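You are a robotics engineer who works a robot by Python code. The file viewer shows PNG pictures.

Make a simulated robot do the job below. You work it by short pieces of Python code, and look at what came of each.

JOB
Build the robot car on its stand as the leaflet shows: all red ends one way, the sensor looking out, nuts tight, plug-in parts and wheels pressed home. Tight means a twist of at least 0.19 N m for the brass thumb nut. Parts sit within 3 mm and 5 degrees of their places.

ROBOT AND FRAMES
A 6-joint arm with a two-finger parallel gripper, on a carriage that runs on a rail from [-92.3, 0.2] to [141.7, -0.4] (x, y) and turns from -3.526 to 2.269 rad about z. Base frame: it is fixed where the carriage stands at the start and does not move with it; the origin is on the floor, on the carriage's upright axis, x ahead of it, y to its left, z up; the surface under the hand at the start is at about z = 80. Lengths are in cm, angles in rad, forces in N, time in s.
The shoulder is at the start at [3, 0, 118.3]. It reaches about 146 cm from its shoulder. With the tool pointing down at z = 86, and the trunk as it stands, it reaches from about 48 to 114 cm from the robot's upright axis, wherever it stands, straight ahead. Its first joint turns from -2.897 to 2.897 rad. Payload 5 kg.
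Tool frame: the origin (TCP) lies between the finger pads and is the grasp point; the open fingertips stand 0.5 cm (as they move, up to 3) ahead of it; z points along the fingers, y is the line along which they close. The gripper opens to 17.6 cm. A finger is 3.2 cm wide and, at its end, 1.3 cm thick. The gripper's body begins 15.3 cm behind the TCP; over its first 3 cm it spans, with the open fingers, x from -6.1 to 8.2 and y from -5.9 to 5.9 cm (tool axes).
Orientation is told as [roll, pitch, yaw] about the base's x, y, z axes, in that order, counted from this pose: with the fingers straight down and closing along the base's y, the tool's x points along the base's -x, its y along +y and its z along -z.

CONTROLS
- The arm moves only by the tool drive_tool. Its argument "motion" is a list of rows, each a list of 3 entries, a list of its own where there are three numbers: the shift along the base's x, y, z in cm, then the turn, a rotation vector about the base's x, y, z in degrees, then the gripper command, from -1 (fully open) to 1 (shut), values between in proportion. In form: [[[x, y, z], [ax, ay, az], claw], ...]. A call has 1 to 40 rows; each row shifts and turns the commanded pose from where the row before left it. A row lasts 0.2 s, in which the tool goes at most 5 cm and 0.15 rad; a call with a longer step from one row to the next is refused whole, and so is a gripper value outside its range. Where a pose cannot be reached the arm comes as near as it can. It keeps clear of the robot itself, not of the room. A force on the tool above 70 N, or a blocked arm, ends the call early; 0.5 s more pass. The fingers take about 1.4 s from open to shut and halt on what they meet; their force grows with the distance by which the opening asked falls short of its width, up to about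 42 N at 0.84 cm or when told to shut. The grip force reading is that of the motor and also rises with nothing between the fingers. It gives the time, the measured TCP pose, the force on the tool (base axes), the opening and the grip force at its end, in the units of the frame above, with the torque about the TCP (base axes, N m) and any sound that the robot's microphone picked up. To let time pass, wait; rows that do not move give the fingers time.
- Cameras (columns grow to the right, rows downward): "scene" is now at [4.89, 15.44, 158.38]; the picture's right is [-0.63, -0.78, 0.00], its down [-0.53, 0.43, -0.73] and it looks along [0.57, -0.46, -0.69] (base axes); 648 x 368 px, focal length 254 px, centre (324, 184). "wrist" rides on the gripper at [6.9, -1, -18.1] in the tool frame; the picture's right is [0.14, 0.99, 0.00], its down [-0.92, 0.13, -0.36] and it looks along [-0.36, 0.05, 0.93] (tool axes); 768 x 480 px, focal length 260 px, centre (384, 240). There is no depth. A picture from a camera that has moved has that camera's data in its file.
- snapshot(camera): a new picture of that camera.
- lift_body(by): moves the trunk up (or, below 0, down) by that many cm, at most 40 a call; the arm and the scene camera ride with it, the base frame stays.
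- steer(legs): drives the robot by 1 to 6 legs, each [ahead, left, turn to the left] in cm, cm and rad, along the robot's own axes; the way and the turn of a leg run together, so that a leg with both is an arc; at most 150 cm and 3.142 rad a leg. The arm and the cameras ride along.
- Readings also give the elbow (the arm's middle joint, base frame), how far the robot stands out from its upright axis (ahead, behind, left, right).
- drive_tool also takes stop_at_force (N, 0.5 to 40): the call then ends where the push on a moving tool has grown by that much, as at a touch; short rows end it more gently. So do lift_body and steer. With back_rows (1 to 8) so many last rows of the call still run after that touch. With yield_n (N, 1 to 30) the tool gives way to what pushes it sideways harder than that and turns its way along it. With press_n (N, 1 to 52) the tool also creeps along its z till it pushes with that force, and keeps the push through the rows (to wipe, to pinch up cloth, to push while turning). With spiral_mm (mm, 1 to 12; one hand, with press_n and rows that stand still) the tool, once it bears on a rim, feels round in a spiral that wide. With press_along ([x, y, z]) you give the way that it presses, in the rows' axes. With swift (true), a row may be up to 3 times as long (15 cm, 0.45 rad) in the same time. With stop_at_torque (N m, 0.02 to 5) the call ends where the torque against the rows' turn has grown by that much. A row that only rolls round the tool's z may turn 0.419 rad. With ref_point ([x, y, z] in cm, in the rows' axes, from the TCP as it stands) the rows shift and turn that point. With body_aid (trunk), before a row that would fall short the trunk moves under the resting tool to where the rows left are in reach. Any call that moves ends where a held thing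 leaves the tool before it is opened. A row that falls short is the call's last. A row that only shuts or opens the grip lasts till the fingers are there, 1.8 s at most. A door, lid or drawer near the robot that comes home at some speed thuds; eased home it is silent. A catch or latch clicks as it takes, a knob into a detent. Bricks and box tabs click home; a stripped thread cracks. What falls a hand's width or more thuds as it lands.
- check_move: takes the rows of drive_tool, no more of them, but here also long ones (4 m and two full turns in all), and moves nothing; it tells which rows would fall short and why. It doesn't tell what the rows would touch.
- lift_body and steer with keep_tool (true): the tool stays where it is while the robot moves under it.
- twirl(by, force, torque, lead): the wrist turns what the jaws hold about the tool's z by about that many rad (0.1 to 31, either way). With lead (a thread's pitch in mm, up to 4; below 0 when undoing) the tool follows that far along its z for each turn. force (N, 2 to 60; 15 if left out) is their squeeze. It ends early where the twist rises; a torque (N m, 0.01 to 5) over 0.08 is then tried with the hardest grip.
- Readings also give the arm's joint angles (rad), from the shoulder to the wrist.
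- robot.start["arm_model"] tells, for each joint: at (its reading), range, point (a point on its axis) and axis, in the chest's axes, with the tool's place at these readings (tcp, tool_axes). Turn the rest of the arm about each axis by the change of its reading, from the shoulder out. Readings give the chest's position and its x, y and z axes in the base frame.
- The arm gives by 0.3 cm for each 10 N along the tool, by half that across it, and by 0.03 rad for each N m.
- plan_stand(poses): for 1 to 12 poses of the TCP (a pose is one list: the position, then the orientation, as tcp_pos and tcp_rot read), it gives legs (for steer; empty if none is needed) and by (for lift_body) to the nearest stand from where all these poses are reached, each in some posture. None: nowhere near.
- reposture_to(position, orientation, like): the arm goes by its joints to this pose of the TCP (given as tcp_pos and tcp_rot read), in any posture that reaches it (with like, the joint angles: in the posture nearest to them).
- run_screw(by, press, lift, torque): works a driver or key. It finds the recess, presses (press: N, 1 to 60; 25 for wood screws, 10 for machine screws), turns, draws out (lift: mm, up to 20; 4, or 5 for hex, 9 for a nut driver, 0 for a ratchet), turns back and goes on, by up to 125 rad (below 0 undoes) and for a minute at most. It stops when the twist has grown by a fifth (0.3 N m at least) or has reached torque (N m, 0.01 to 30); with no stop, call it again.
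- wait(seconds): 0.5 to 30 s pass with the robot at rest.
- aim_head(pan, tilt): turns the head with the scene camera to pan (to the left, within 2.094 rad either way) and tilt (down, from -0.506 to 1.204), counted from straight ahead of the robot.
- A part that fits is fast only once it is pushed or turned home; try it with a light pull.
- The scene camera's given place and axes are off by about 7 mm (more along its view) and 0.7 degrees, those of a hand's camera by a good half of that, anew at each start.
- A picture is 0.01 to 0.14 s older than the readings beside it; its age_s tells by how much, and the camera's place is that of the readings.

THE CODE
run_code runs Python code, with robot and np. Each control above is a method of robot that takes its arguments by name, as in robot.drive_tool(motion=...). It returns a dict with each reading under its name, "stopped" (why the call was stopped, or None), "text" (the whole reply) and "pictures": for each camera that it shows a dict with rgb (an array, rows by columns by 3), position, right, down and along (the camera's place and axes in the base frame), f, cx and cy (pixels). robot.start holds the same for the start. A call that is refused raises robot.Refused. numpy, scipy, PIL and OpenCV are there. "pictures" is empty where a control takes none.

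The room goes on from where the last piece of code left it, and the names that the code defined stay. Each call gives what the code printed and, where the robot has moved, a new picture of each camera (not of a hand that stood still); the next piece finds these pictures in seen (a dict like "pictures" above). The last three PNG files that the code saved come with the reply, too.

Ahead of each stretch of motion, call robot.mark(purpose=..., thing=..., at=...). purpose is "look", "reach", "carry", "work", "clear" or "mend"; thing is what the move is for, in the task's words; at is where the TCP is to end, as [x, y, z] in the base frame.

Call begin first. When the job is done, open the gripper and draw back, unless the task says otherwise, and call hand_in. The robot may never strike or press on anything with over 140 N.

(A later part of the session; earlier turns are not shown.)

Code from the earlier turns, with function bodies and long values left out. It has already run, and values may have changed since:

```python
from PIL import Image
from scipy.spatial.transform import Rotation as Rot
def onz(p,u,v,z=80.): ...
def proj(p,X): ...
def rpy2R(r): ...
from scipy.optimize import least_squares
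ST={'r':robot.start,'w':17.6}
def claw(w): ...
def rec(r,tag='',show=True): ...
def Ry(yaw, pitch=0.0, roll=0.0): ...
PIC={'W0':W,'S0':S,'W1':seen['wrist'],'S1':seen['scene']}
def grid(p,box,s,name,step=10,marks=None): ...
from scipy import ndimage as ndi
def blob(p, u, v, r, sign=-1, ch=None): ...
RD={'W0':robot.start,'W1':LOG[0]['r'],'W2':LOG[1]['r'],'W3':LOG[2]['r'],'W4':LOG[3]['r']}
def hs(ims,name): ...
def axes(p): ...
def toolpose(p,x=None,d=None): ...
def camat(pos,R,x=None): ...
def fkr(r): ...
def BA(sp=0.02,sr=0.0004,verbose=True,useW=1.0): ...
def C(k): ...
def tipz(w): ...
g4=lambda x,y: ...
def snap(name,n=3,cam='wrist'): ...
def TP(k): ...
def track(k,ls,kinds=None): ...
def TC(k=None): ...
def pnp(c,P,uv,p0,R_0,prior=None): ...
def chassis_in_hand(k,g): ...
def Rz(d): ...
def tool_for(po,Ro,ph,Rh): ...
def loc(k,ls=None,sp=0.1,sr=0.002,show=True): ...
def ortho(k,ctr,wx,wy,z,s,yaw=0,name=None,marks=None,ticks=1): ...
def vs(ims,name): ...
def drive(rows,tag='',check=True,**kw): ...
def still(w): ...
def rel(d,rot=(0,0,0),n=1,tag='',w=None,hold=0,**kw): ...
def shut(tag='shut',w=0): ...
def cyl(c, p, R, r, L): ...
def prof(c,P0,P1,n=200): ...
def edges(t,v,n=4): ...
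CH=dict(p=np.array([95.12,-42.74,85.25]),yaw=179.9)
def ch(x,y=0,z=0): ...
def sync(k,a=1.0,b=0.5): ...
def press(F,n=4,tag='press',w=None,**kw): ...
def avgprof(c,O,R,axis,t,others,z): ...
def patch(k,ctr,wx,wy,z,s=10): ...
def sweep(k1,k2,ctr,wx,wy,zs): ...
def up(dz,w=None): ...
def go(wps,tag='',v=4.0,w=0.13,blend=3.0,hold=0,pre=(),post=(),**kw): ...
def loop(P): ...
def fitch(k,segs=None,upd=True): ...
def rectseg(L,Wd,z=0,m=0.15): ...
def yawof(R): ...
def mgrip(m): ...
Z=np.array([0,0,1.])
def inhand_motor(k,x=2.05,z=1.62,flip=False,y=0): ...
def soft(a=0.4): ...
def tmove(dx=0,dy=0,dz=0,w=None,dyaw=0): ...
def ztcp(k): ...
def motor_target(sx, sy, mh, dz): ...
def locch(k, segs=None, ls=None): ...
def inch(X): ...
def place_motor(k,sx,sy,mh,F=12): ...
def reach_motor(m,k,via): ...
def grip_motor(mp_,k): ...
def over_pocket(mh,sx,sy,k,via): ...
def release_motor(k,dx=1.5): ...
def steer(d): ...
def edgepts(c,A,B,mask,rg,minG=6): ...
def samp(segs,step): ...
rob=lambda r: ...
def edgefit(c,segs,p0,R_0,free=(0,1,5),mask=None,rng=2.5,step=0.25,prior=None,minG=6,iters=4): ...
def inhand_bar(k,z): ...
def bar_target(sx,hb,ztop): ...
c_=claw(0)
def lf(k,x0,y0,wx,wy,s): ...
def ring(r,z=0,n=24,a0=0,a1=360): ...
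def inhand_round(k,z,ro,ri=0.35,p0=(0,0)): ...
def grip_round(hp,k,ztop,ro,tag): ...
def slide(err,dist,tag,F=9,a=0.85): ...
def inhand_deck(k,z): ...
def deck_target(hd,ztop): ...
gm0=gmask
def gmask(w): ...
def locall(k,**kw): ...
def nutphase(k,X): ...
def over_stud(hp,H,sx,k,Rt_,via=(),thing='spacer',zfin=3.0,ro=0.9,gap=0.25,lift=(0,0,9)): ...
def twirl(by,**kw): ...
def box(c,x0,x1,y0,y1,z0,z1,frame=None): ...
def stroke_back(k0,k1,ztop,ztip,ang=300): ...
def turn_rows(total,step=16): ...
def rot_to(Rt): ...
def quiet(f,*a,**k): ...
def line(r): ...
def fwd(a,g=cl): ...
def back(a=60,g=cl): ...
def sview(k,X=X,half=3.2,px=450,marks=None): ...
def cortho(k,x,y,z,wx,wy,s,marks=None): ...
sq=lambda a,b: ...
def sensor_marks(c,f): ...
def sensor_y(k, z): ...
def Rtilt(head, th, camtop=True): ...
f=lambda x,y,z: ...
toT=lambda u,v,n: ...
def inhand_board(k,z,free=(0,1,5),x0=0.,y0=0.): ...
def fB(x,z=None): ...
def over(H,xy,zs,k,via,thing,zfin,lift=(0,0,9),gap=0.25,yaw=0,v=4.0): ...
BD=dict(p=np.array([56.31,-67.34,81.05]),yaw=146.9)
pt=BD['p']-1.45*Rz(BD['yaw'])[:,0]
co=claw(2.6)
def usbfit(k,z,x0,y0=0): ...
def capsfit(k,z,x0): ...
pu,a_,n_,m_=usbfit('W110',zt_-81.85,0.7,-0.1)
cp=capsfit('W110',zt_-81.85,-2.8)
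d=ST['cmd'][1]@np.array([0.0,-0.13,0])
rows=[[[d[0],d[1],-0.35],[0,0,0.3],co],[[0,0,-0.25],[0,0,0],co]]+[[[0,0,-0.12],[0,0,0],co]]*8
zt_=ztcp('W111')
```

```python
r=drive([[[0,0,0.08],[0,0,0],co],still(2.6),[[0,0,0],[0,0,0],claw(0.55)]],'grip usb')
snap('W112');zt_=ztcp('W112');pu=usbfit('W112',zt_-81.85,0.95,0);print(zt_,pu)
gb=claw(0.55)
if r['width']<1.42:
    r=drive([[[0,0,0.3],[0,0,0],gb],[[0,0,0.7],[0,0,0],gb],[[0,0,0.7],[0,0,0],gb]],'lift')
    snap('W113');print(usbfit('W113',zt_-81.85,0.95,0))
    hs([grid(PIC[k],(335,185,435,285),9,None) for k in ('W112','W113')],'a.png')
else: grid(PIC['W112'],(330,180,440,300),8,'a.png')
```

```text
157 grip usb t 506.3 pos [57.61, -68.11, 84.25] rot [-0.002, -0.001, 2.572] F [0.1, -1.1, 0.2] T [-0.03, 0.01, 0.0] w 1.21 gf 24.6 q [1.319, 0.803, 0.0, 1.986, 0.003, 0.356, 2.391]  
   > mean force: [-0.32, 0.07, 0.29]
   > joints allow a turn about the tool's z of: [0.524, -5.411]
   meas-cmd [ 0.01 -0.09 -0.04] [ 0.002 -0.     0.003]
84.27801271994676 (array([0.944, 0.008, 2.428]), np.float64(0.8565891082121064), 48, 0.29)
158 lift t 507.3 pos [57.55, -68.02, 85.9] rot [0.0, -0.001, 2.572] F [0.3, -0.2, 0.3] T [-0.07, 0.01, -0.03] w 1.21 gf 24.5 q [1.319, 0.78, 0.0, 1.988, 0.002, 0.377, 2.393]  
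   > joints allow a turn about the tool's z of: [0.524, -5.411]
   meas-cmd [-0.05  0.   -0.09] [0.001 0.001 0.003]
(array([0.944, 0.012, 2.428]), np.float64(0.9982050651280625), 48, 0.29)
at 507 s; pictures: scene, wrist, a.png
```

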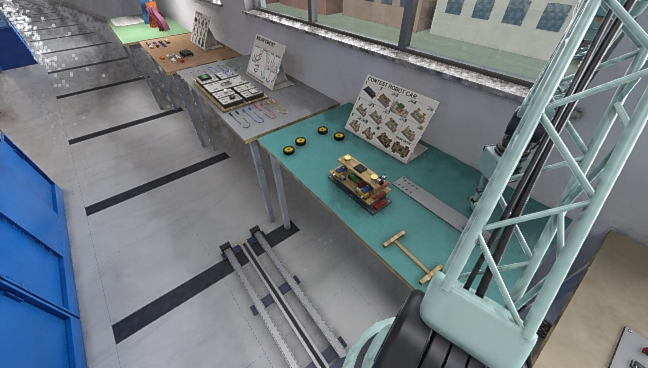

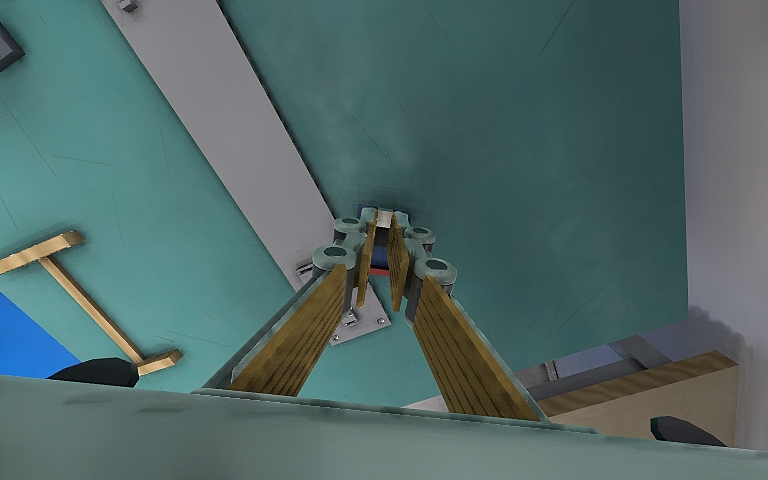

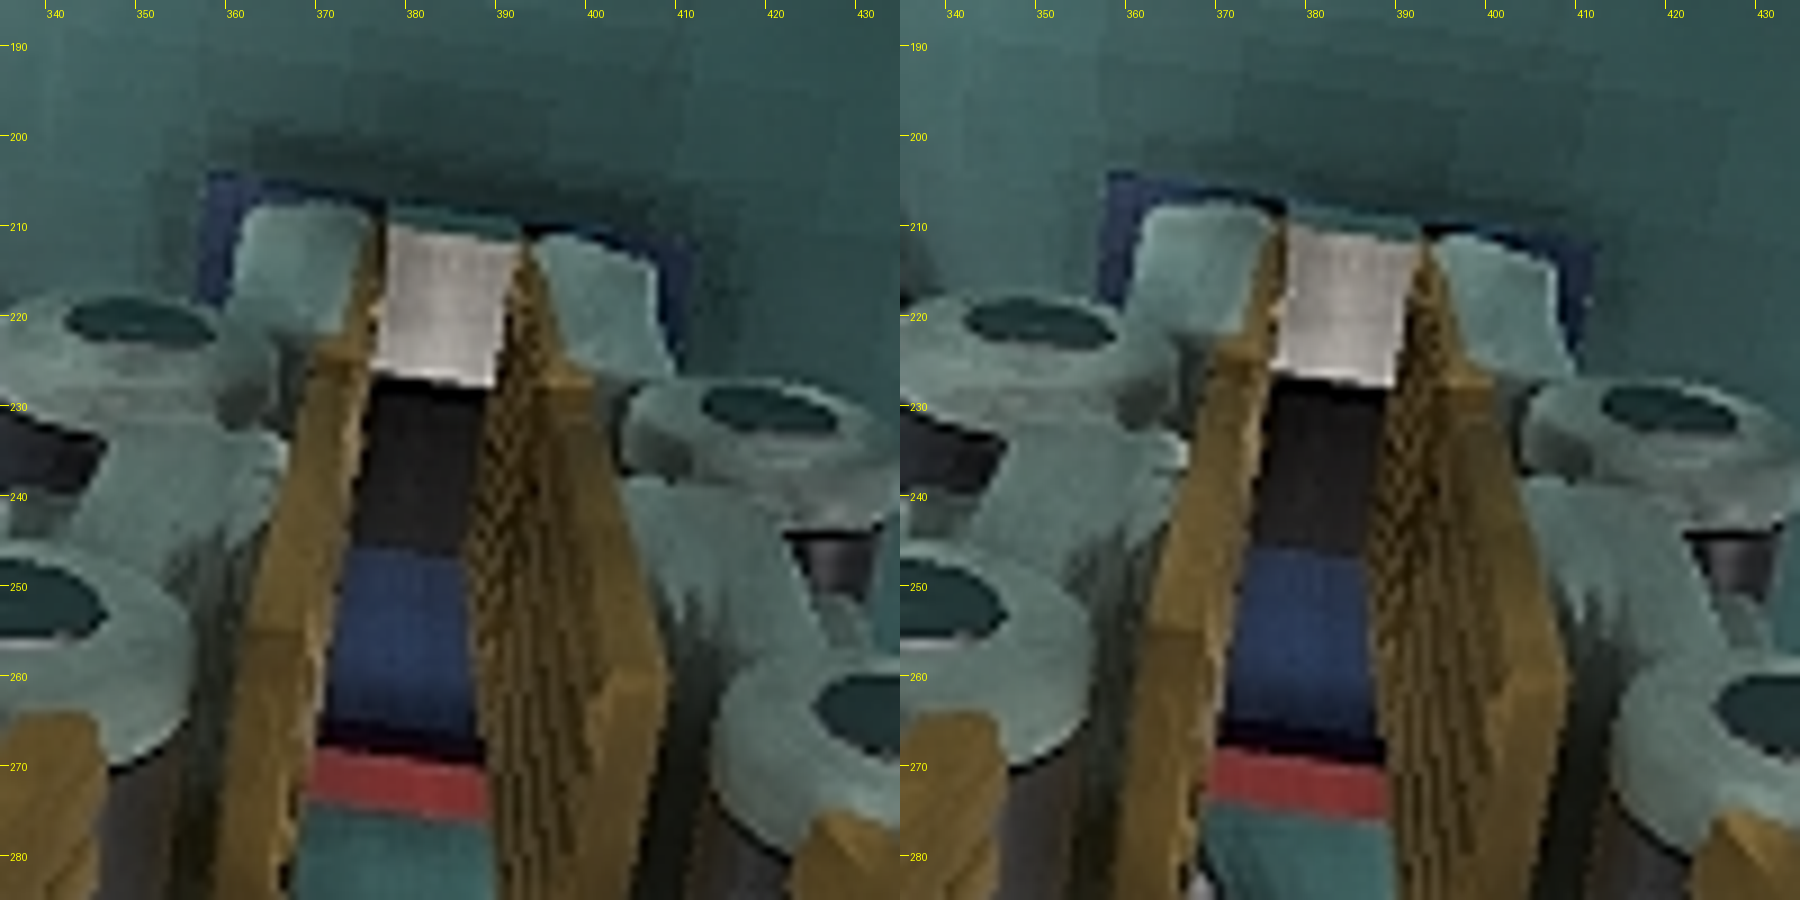

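```python
c=TC();a_,b_=onz(c,358,204,3.23),onz(c,412.3,211.8,3.23);print(a_,b_,(a_+b_)/2,np.degrees(np.arctan2(-(b_-a_)[0],(b_-a_)[1])))
HB=dict(p=np.array([-1.376,0.0,4.45]),R=np.diag([-1.,1,-1]))
def tgtB(z): return tool_for(ch(0,0.03,z),Rz(CH['yaw']),HB['p'],HB['R'])
pt,Rt=tgtB(6.67+1.35);print(pt)
robot.mark(purpose='carry',thing='controller board',at=tgtB(6.2)[0].tolist())
w_=ST['w'];g_=claw(w_)
r=go([([61,-66.5,88],Ry(150),None),([83,-57,91],Ry(168),None),([95,-51.5,99],Ry(177),None),(pt+[0,-0.5,1.5],Rt,None),(pt,None,None)],'over',v=1.7,blend=2.5,post=[[[0,0,-0.2],[0,0,0],g_],[[0,0,-0.15],[0,0,0],g_]])
assert not r['stopped']
snap('W114');pos,R=locall('W114');print(inch(pos+R@HB['p']),np.degrees(Rot.from_matrix(R@HB['R']@Rz(CH['yaw']).T).as_rotvec()).round(2),usbfit('W114',2.428,0.95,0))
c=C('W114');grid(PIC['W114'],(320,170,450,290),8,'a.png',marks=box(c,-2,2,-1.82,1.88,5.97,6.67))
```

```text
[ 1.703 -2.309  3.23 ] [1.698 2.292 3.23 ] [ 1.701 -0.008  3.23 ] 0.07024075514287469
[ 96.495 -42.794  97.72 ]
159 over t 514.7 pos [96.56, -42.85, 97.35] rot [-0.003, 0.004, 3.136] F [0.0, -0.1, -0.9] T [-0.04, 0.0, 0.0] w 1.21 gf 25.3 q [0.651, 0.632, 0.0, 1.948, 0.009, 0.562, 2.491]  
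   > joints allow a turn about the tool's z of: [0.524, -5.411]
   meas-cmd [ 0.07 -0.06 -0.02] [ 0.003 -0.004 -0.004]
W114 loc [ 96.522 -42.899  97.348] [-0.003  0.003  3.135] edges 77 0.1 pts ['ss3', 'ss4'] 0.14 CH [ 95.131 -42.753] 179.92
[-0.029  0.123  7.643] [ 0.18 -0.19 -0.32] (array([ 0.952, -0.016,  2.428]), np.float64(-0.518599951090693), 47, 0.11)
at 515 s; pictures: scene, wrist, a.png
```

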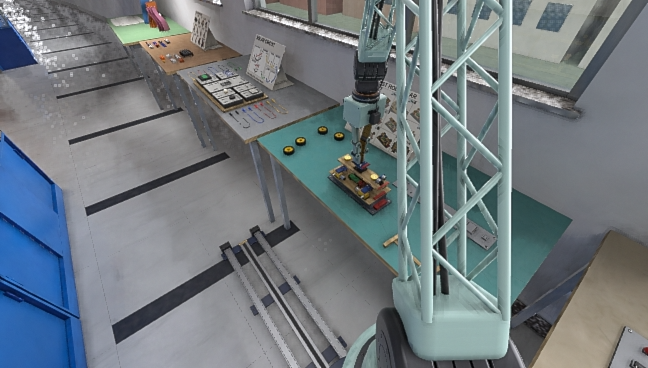

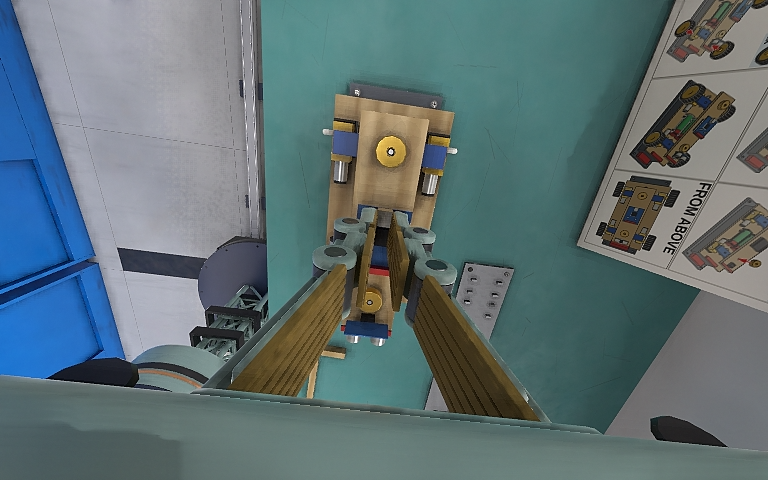

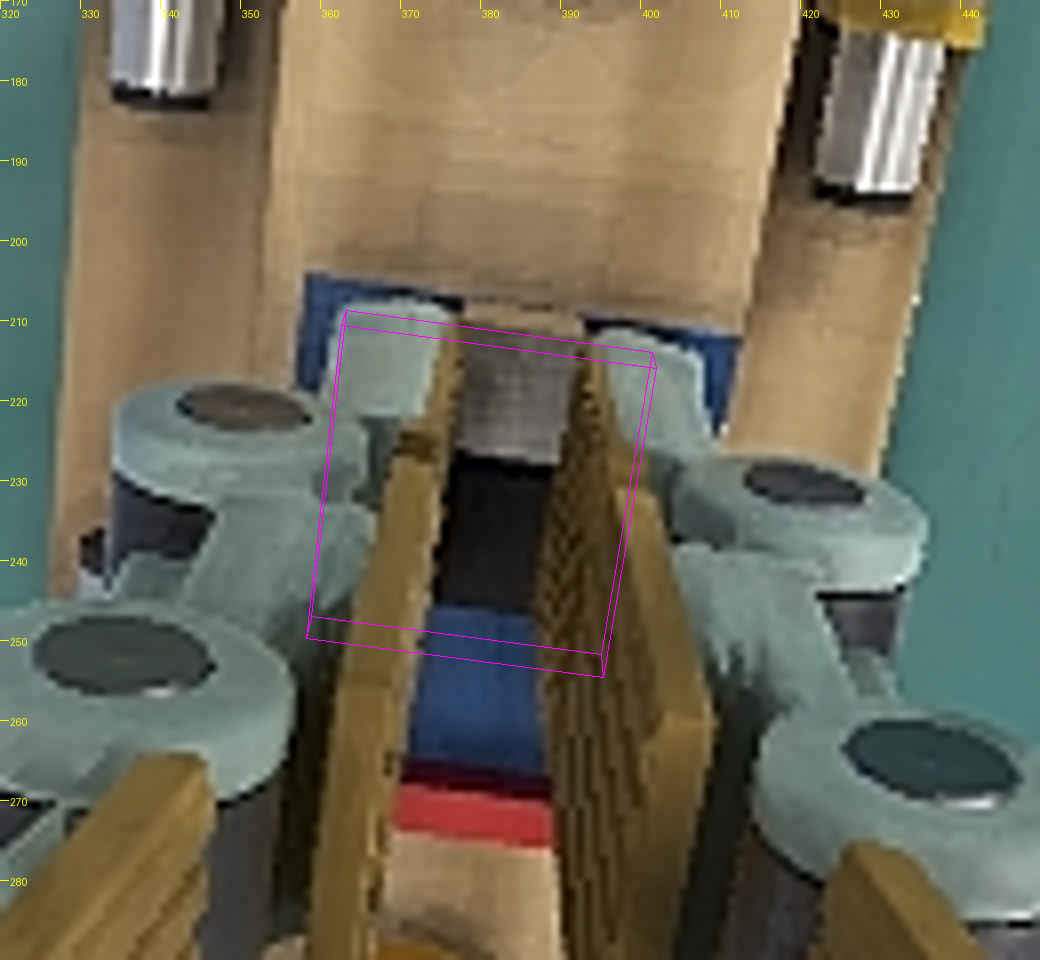

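```python
HB['p'][0]=-1.36
sync('W114',a=0.75,b=0.6)
r=go([(*tgtB(6.67+0.3),None)],'trim',v=0.3,stop_at_force=5)
snap('W115');pos,R=locall('W115');e=inch(pos+R@HB['p']);print(e,np.degrees(Rot.from_matrix(R@HB['R']@Rz(CH['yaw']).T).as_rotvec()).round(2))
c=C('W115')
for sx in (-1,1):
    u,v=proj(c,ch(7.5*sx,0,7.33));print(inch(onz(c,*blob(PIC['W115'],u,v,2.4 if sx<0 else 1.7,1),ch(0,0,7.33)[2])))
err=ch(0,0.03,e[2])-(pos+R@HB['p']);print(err)
```

```text
sync [ 0.027 -0.105 -0.022] [ 0.003 -0.003 -0.006]
160 trim t 515.9 pos [96.53, -42.93, 96.71] rot [0.002, -0.004, -3.141] F [-0.1, -0.4, -0.7] T [0.03, 0.0, 0.0] w 1.21 gf 25.4 q [0.648, 0.639, 0.0, 1.951, -0.007, 0.552, 2.501]  
   > joints allow a turn about the tool's z of: [0.524, -5.411]
   meas-cmd [ 0.04 -0.15  0.04] [-0.002  0.004  0.002]
W115 loc [ 96.462 -42.87   96.722] [ 0.002 -0.003 -3.14 ] edges 78 0.1 pts ['ss4'] 0.06 CH [ 95.131 -42.759] 179.89
[0.04  0.121 7.025] [-0.11  0.15  0.18]
[-7.494  0.003  7.33 ]
[ 7.513 -0.005  7.33 ]
[0.04  0.091 0.   ]
at 516 s; pictures: scene, wrist
```

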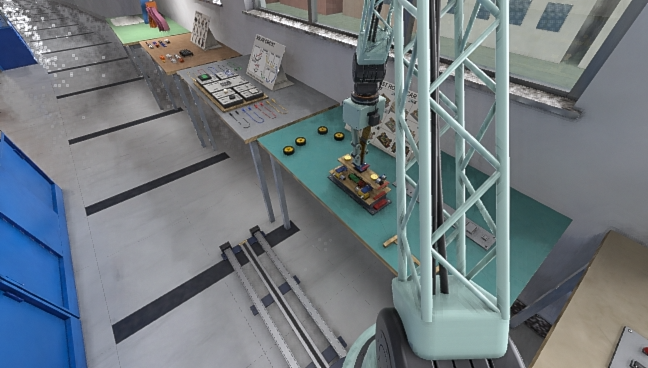

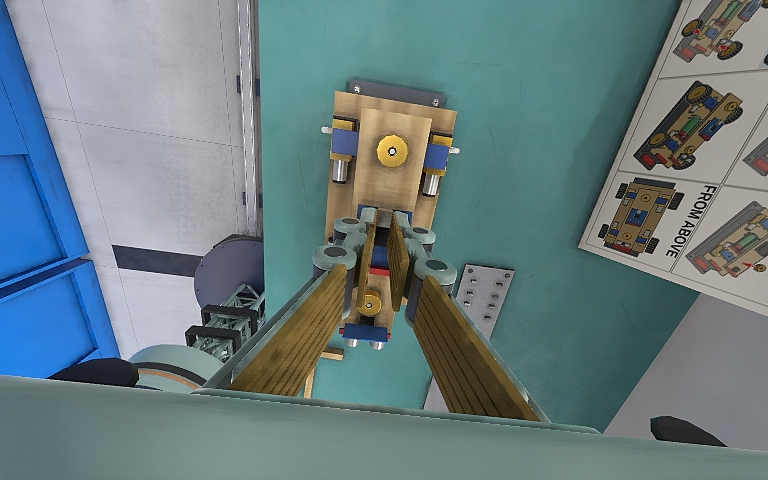

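```python
rows=[[[0.9*err[0],1.0*err[1],-0.04],[0,0,0],g_],[[0,0,-0.08],[0,0,0],g_]]+[[[0,0,-0.15],[0,0,0],g_]]*7
r=drive(rows,'insert board',stop_at_force=4,yield_n=3)
snap('W116');pos,R=locall('W116');e=inch(pos+R@HB['p']);print(e,np.degrees(Rot.from_matrix(R@HB['R']@Rz(CH['yaw']).T).as_rotvec()).round(2),usbfit('W116',2.428,0.95,0))
hs([grid(PIC[k],(335,185,435,285),9,None) for k in ('W115','W116')],'a.png')
```

```text
161 insert board t 517.5 pos [96.48, -42.78, 96.34] rot [0.002, -0.004, -3.141] F [-2.1, 0.4, 1.9] T [0.03, 0.12, 0.0] w 1.21 gf 24.8 q [0.646, 0.642, 0.0, 1.955, -0.009, 0.543, 2.503] STOP stopped in row 6: the force on the tool changed by as much as was asked; the commanded pose now lies on the row's line, as far along as the tool got
   > joints allow a turn about the tool's z of: [0.524, -5.411]
   > stopped in row 6: the force on the tool changed by as much as was asked; the commanded pose now lies on the row's line, as far along as the tool got
   meas-cmd [-0.05 -0.09  0.  ] [-0.002  0.004  0.002]
W116 loc [ 96.479 -42.776  96.372] [ 0.003 -0.002 -3.14 ] edges 77 0.1 pts ['ss3', 'ss4'] 0.5 CH [ 95.16  -42.766] 179.88
[0.05  0.025 6.675] [-0.16  0.11  0.21] (array([ 0.949, -0.018,  2.428]), np.float64(0.02752043296926016), 47, 0.11)
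at 518 s; pictures: scene, wrist, a.png
```

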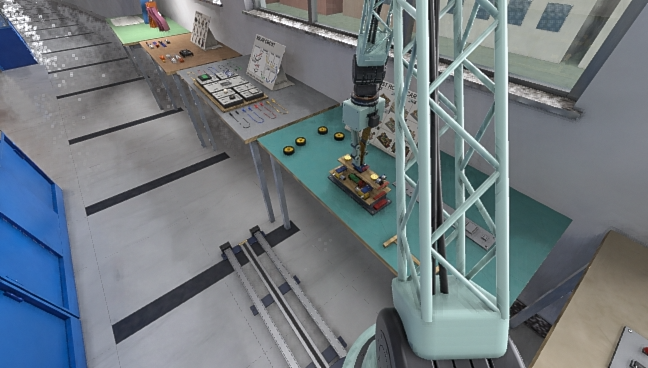

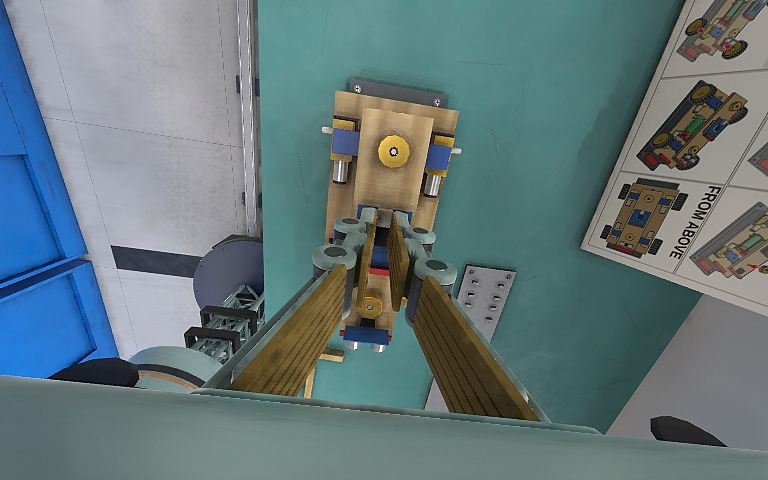

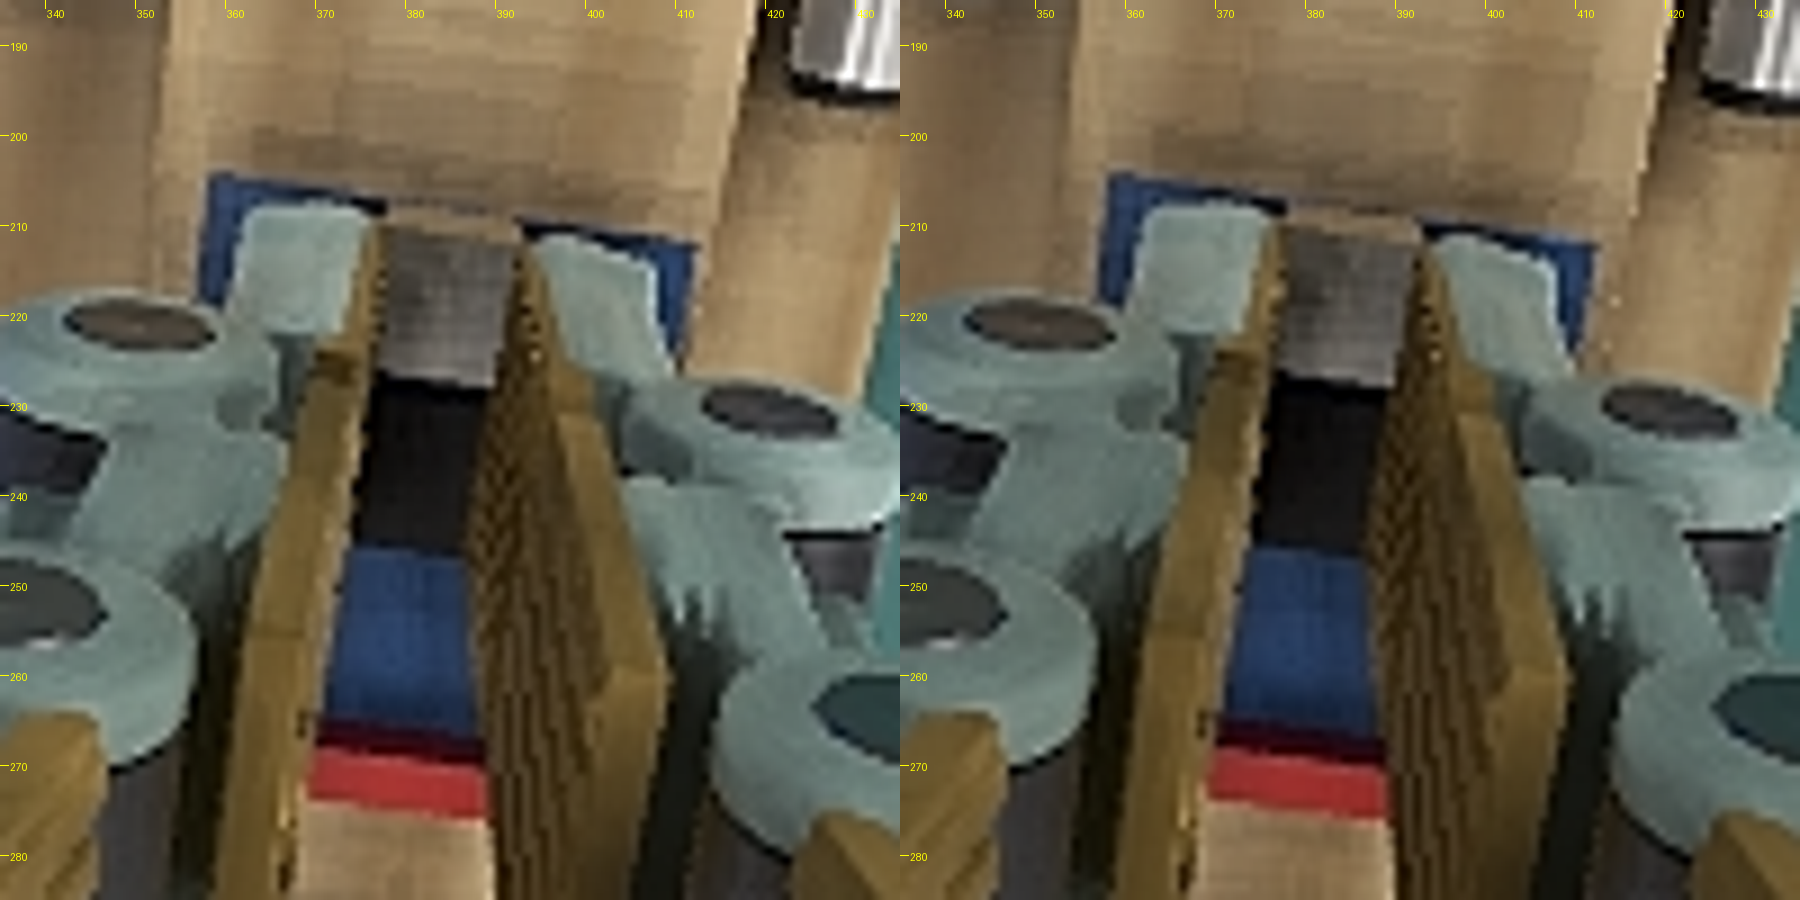

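```python
robot.mark(purpose='work',thing='controller board',at=(ST['cmd'][0]+[0,0,-0.45]).tolist())
ST['w']=0
r=robot.drive_tool(motion=[still(0)]*6,press_n=14);rec(r,'press board')
snap('W117');pos,R=locall('W117');e=inch(pos+R@HB['p']);print(e,usbfit('W117',2.428,0.95,0))
hs([grid(PIC[k],(335,185,435,285),9,None) for k in ('W116','W117')],'a.png')
```

```text
162 press board t 519.5 pos [96.39, -42.78, 95.99] rot [-0.001, 0.0, -3.141] F [-3.6, 2.4, 13.8] T [0.13, 0.0, 0.0] w 1.21 gf 41.6 q [0.648, 0.651, 0.0, 1.955, -0.003, 0.538, 2.498]  
   > mean force: [-3.47, 2.36, 13.8]
   > joints allow a turn about the tool's z of: [0.524, -5.411]
   > heard: snap
W117 loc [ 96.382 -42.764  95.884] [-0.    -0.002 -3.14 ] edges 76 0.1 pts ['ss3'] 0.23 CH [ 95.141 -42.749] 179.89
[0.127 0.017 6.185] (array([ 0.941, -0.019,  2.428]), np.float64(-1.2967235682438816), 48, 0.21)
at 520 s; pictures: scene, wrist, a.png
```

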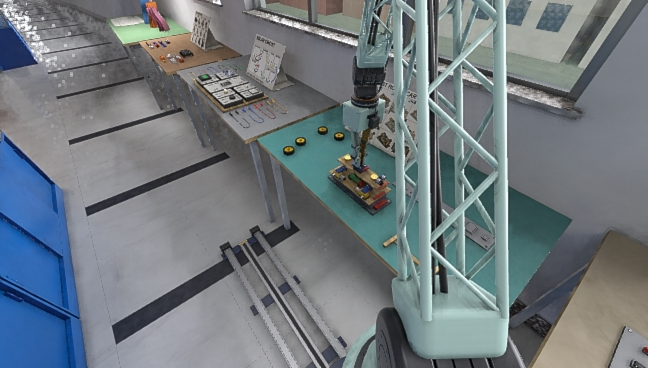

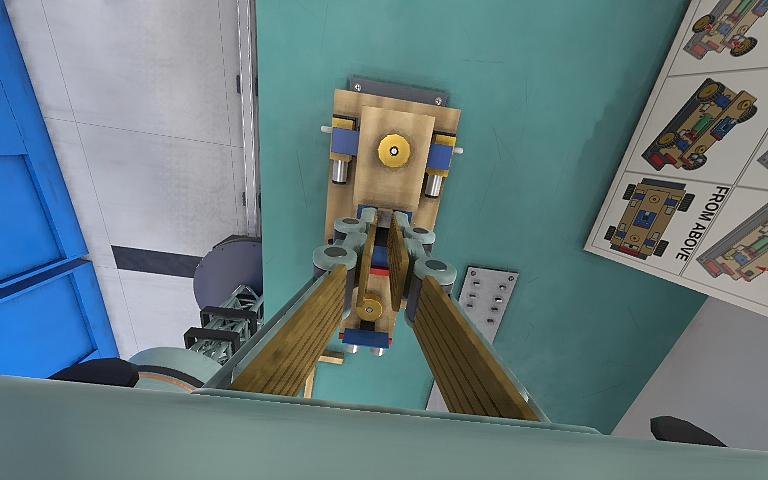

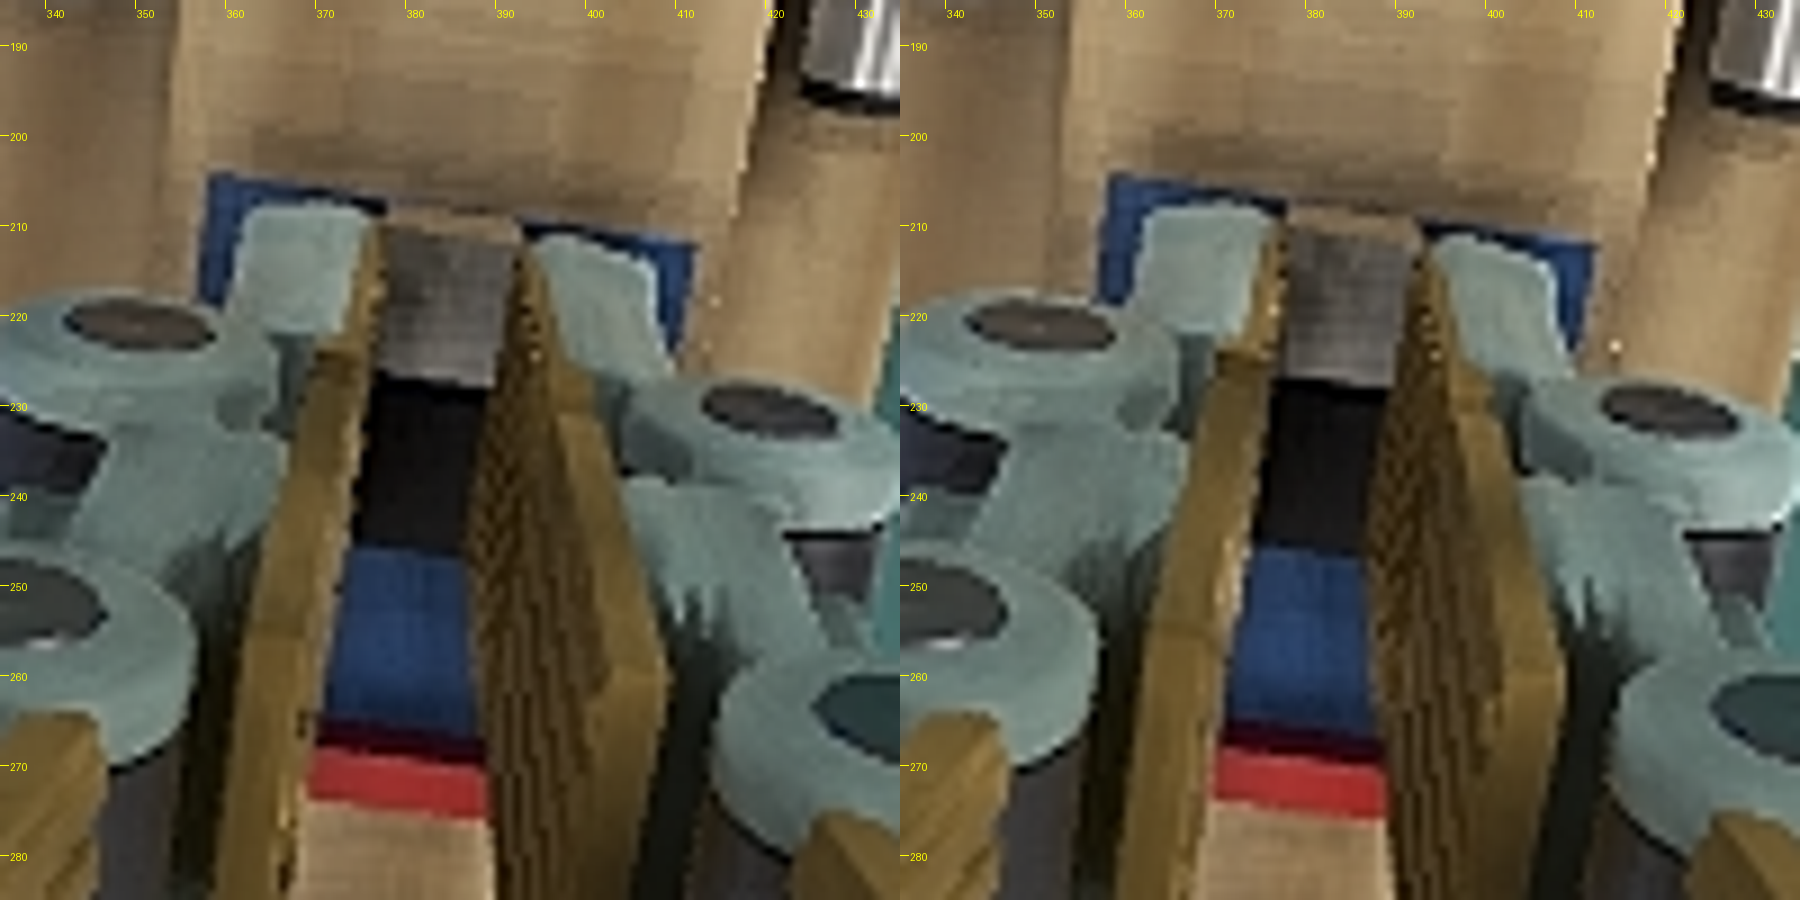

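```python
F=np.array(r['contact_force']);ST['cmd']=(pos-[0.015*F[0],0.015*F[1],0.03*F[2]],R)
r=drive([[[0.015*F[0],0.015*F[1],0.03*F[2]],[0,0,0],c_],[[0,0,0.12],[0,0,0],c_],still(0),still(0),still(0)],'light pull')
snap('W118');pos,R=locall('W118');print(inch(pos+R@HB['p']),usbfit('W118',2.428,0.95,0))
```

```text
163 light pull t 520.6 pos [96.39, -42.73, 96.0] rot [0.005, -0.003, -3.141] F [-2.3, -2.2, -1.8] T [0.02, -0.03, 0.01] w 1.21 gf 41.7 q [0.646, 0.648, 0.0, 1.958, -0.007, 0.534, 2.501]  
   > mean force: [-1.95, -1.13, -2.3]
   > joints allow a turn about the tool's z of: [0.524, -5.411]
   meas-cmd [ 0.01  0.03 -0.  ] [-0.005  0.001 -0.001]
W118 loc [ 96.389 -42.709  95.874] [ 0.004 -0.004 -3.14 ] edges 76 0.1 pts ['ss3'] 0.34 CH [ 95.123 -42.728] 179.9
[0.11  0.001 6.178] (array([ 0.94 , -0.019,  2.428]), np.float64(-1.2244359246248524), 48, 0.18)
at 521 s; pictures: scene, wrist
```

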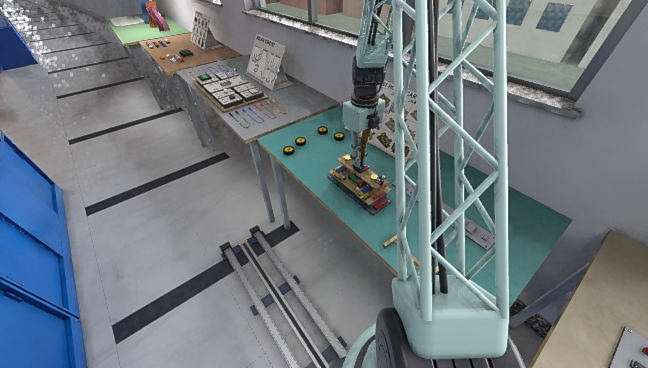

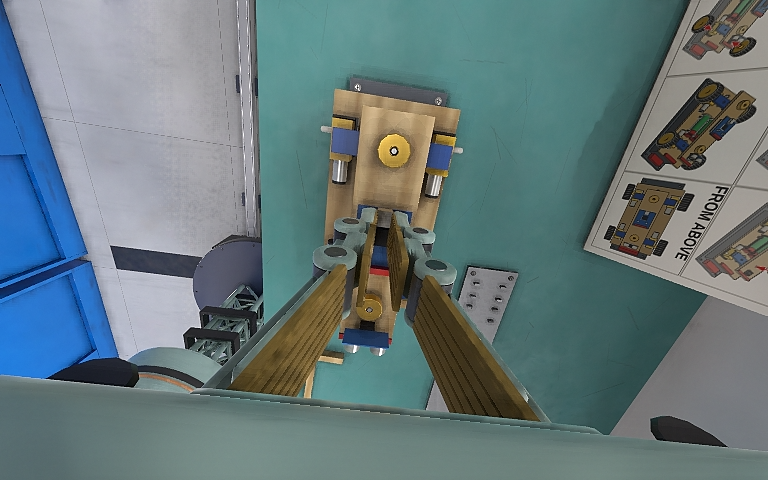

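```python
W0_=[(135,-34),(137.5,-43.5),(138.5,-58.7),(128.7,-61.8)]
WOBS={}
for i,xy in enumerate(W0_):
    X=np.array([*xy,82.0]);cand=[]
    for k in PIC:
        if not k.startswith('W') or k not in RD: continue
        c=C(k);d=(X-c['position'])@c['along']
        if d<3: continue
        u,v=proj(c,X)
        if 25<u<743 and 25<v<360 and not gm0(RD[k]['width'])[int(v),int(u)]: cand.append((round(np.linalg.norm(X-c['position']),1),k))
    cand.sort();WOBS[i]=[k for _,k in cand];print(i,cand[:14])
rows_=[]
for i in range(4):
    ims=[sview(k,np.array([*W0_[i],81.3]),half=4.2,px=300) for k in WOBS[i][:10:2]+['W71']]
    M=Image.new('RGB',(1800,300))
    for j,im in enumerate(ims): M.paste(im,(300*j,0))
    rows_.append(M)
vs(rows_,'a.png')
```

```text
0 [(np.float64(25.1), 'W30'), (np.float64(26.2), 'W33'), (np.float64(26.2), 'W34'), (np.float64(34.5), 'W26'), (np.float64(34.5), 'W27'), (np.float64(42.7), 'W46'), (np.float64(43.4), 'W56'), (np.float64(43.4), 'W70'), (np.float64(43.4), 'W71'), (np.float64(45.4), 'W55'), (np.float64(46.2), 'W45'), (np.float64(46.4), 'W54b'), (np.float64(46.7), 'W44'), (np.float64(47.0), 'W67')]
1 [(np.float64(23.5), 'W43'), (np.float64(23.7), 'W42'), (np.float64(41.4), 'W29'), (np.float64(45.3), 'W46'), (np.float64(45.8), 'W70'), (np.float64(45.8), 'W71'), (np.float64(46.0), 'W56'), (np.float64(46.5), 'W67'), (np.float64(47.1), 'W66b'), (np.float64(47.7), 'W66'), (np.float64(47.9), 'W55'), (np.float64(48.6), 'W45'), (np.float64(48.8), 'W54b'), (np.float64(49.1), 'W44')]
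2 [(np.float64(42.2), 'W24'), (np.float64(42.4), 'W23'), (np.float64(51.3), 'W70'), (np.float64(51.3), 'W71'), (np.float64(51.5), 'W56'), (np.float64(53.2), 'W55'), (np.float64(53.8), 'W45'), (np.float64(54.0), 'W54b'), (np.float64(54.4), 'W44'), (np.float64(54.6), 'W54'), (np.float64(65.1), 'W40'), (np.float64(65.1), 'W50b'), (np.float64(65.4), 'W39'), (np.float64(65.6), 'W50')]
3 [(np.float64(23.6), 'W33'), (np.float64(23.8), 'W34'), (np.float64(28.3), 'W27'), (np.float64(28.4), 'W26'), (np.float64(33.0), 'W42'), (np.float64(33.0), 'W43'), (np.float64(34.7), 'W31'), (np.float64(34.8), 'W30'), (np.float64(47.0), 'W70'), (np.float64(47.0), 'W71'), (np.float64(58.9), 'W50b'), (np.float64(59.0), 'W40'), (np.float64(59.3), 'W39'), (np.float64(59.4), 'W50')]
at 521 s; pictures: a.png
```

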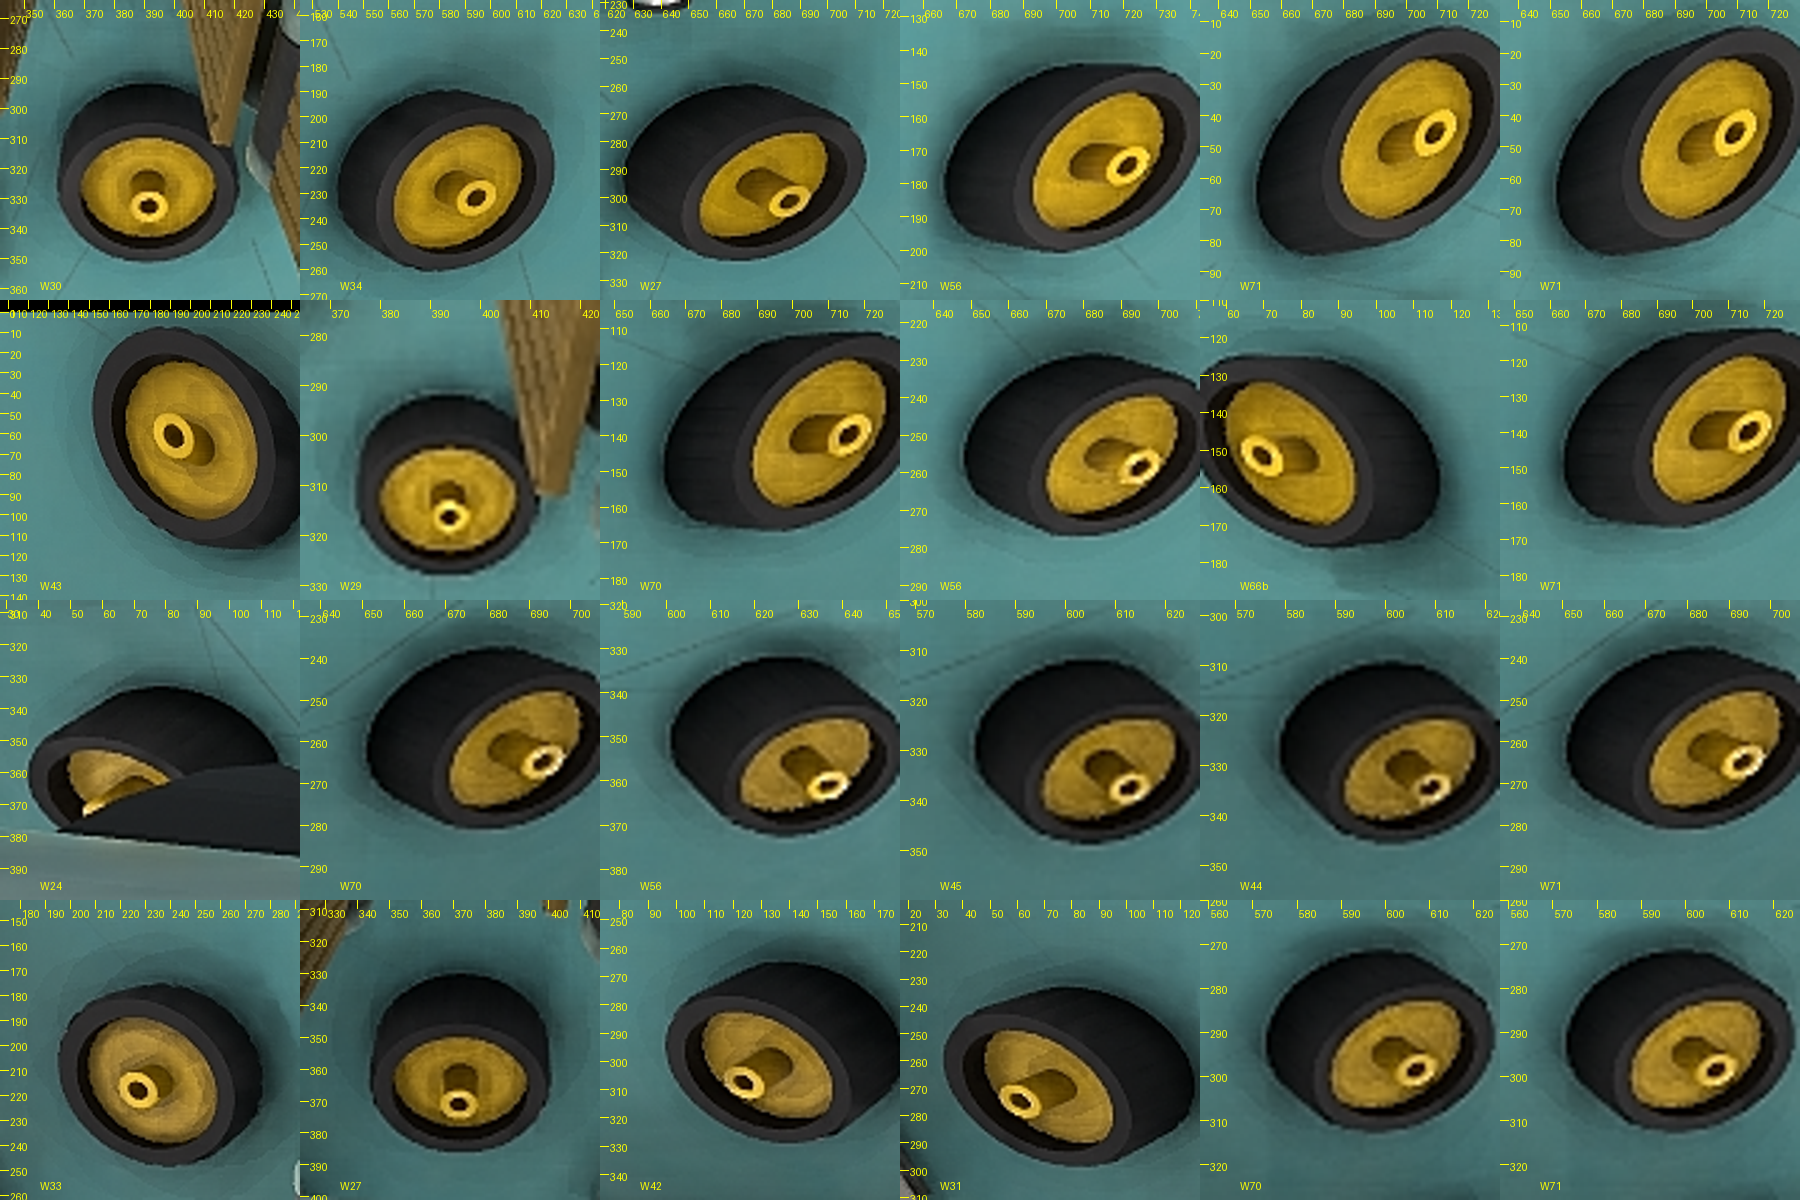

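```python
WP=dict(R=2.9,W=2.15,ri=2.35,zd=1.3,H=2.6,rh=0.6,rb=0.3)
def wheel_pts(cp,P=None,dense=1.0,parts='all'):
    # points and tangents of visible edges, wheel frame (origin outer face, z toward the hub); cp = camera in that frame
    P=P or WP;phi=np.arctan2(cp[1],cp[0]);rho=np.hypot(cp[0],cp[1]);out=[]
    def arc(r,z,a0,a1,n):
        a=phi+np.linspace(a0,a1,int(n*dense));out.append((np.c_[r*np.cos(a),r*np.sin(a),0*a+z],np.c_[-np.sin(a),np.cos(a),0*a]))
    t=np.arccos(min(P['R']/rho,1))
    zf,zn=(P['W'],0) if cp[2]>P['W'] else (0,P['W'])
    arc(P['R'],zf,t+.1,2*np.pi-t-.1,40);arc(P['R'],zn,-t+.1,t-.1,30)
    for s in (-1,1):
        z=np.linspace(.25,P['W']-.25,int(8*dense));out.append((np.c_[0*z+P['R']*np.cos(phi+s*t),0*z+P['R']*np.sin(phi+s*t),z],np.tile([0,0,1.],(len(z),1))))
    if parts=='all':
        arc(P['ri'],P['W'],-1.2,1.2,20);arc(P['ri'],P['zd'],np.pi-1.2,np.pi+1.2,20)
        arc(P['rh'],P['H'],0,2*np.pi*.95,20);arc(P['rb'],P['H'],0,2*np.pi*.92,12)
    return np.vstack([o[0] for o in out]),np.vstack([o[1] for o in out])
views=[(0,'W30'),(0,'W34'),(0,'W27'),(0,'W71'),(1,'W43'),(1,'W29'),(1,'W71'),(1,'W66b'),(2,'W71'),(2,'W56'),(2,'W45'),(3,'W33'),(3,'W27'),(3,'W42'),(3,'W31'),(3,'W71')]
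def seed(i,k):
    c=C(k);u,v=proj(c,np.array([*W0_[i],81.3]));h=int(4.5*260/((np.array([*W0_[i],81.3])-c['position'])@c['along']));I=np.asarray(PIC[k]['rgb'],float)
    u0,v0=max(0,int(u)-h),max(0,int(v)-h);sub=I[v0:int(v)+h,u0:int(u)+h];m=(sub[...,0]>150)&(sub[...,2]<0.4*sub[...,0]);lab,n=ndi.label(ndi.binary_fill_holes(m));j=np.argmax(ndi.sum(m,lab,range(1,n+1)))+1
    yy,xx=np.nonzero(lab==j);return onz(c,u0+xx.mean()+.5,v0+yy.mean()+.5,79.83+1.72)[:2]
xy=np.array([seed(i,k) for i,k in views]);keys=list(WP)
for it in range(5):
    data=[]
    for j,(i,k) in enumerate(views):
        c=C(k);o=np.array([*xy[j],79.83]);A,B=wheel_pts(c['position']-o);ok,M,N=edgepts(c,A+o,B,gm0(RD[k]['width']),[3,2.5,1.5,1.2,1.2][it]);data.append((c,ok,M,N,c['position']-o))
    def f(x):
        P=dict(zip(keys,x[:7]));r=[]
        for j,(c,ok,M,N,cp) in enumerate(data):
            A,_=wheel_pts(cp,P);r.append(((proj(c,A[ok]+[*x[7+2*j:9+2*j],79.83])-M[ok])*N[ok]).sum(1))
        return rob(np.concatenate(r)/0.5)
    s=least_squares(f,np.r_[[WP[k] for k in keys],xy.ravel()]);WP=dict(zip(keys,s.x[:7]));xy=s.x[7:].reshape(-1,2)
print({k:round(v,3) for k,v in WP.items()},np.median(np.abs(s.fun))*.5)
for (i,k),q in zip(views,xy): print(i,k,q.round(2))
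ims=[sview(k,np.array([*xy[j],81.3]),half=4.2,px=450,marks=lambda c:list(proj(c,wheel_pts(c['position']-[*xy[j],79.83])[0]+[*xy[j],79.83]))) for j,(i,k) in enumerate(views) if j in (0,4,8,13)];hs(ims,'a.png')
```

```text
{'R': np.float64(2.87), 'W': np.float64(1.855), 'ri': np.float64(2.081), 'zd': np.float64(1.541), 'H': np.float64(2.523), 'rh': np.float64(0.575), 'rb': np.float64(0.277)} 0.1933812289304401
0 W30 [136.27 -34.07]
0 W34 [136.24 -33.86]
0 W27 [136.29 -34.1 ]
0 W71 [136.33 -34.08]
1 W43 [138.96 -43.25]
1 W29 [139.06 -43.32]
1 W71 [139.15 -43.27]
1 W66b [139.13 -43.22]
2 W71 [140.24 -58.91]
2 W56 [140.32 -57.71]
2 W45 [139.22 -59.38]
3 W33 [129.66 -62.02]
3 W27 [130.38 -61.24]
3 W42 [130.1  -62.89]
3 W31 [130.44 -61.13]
3 W71 [129.88 -62.06]
at 521 s; pictures: a.png
```

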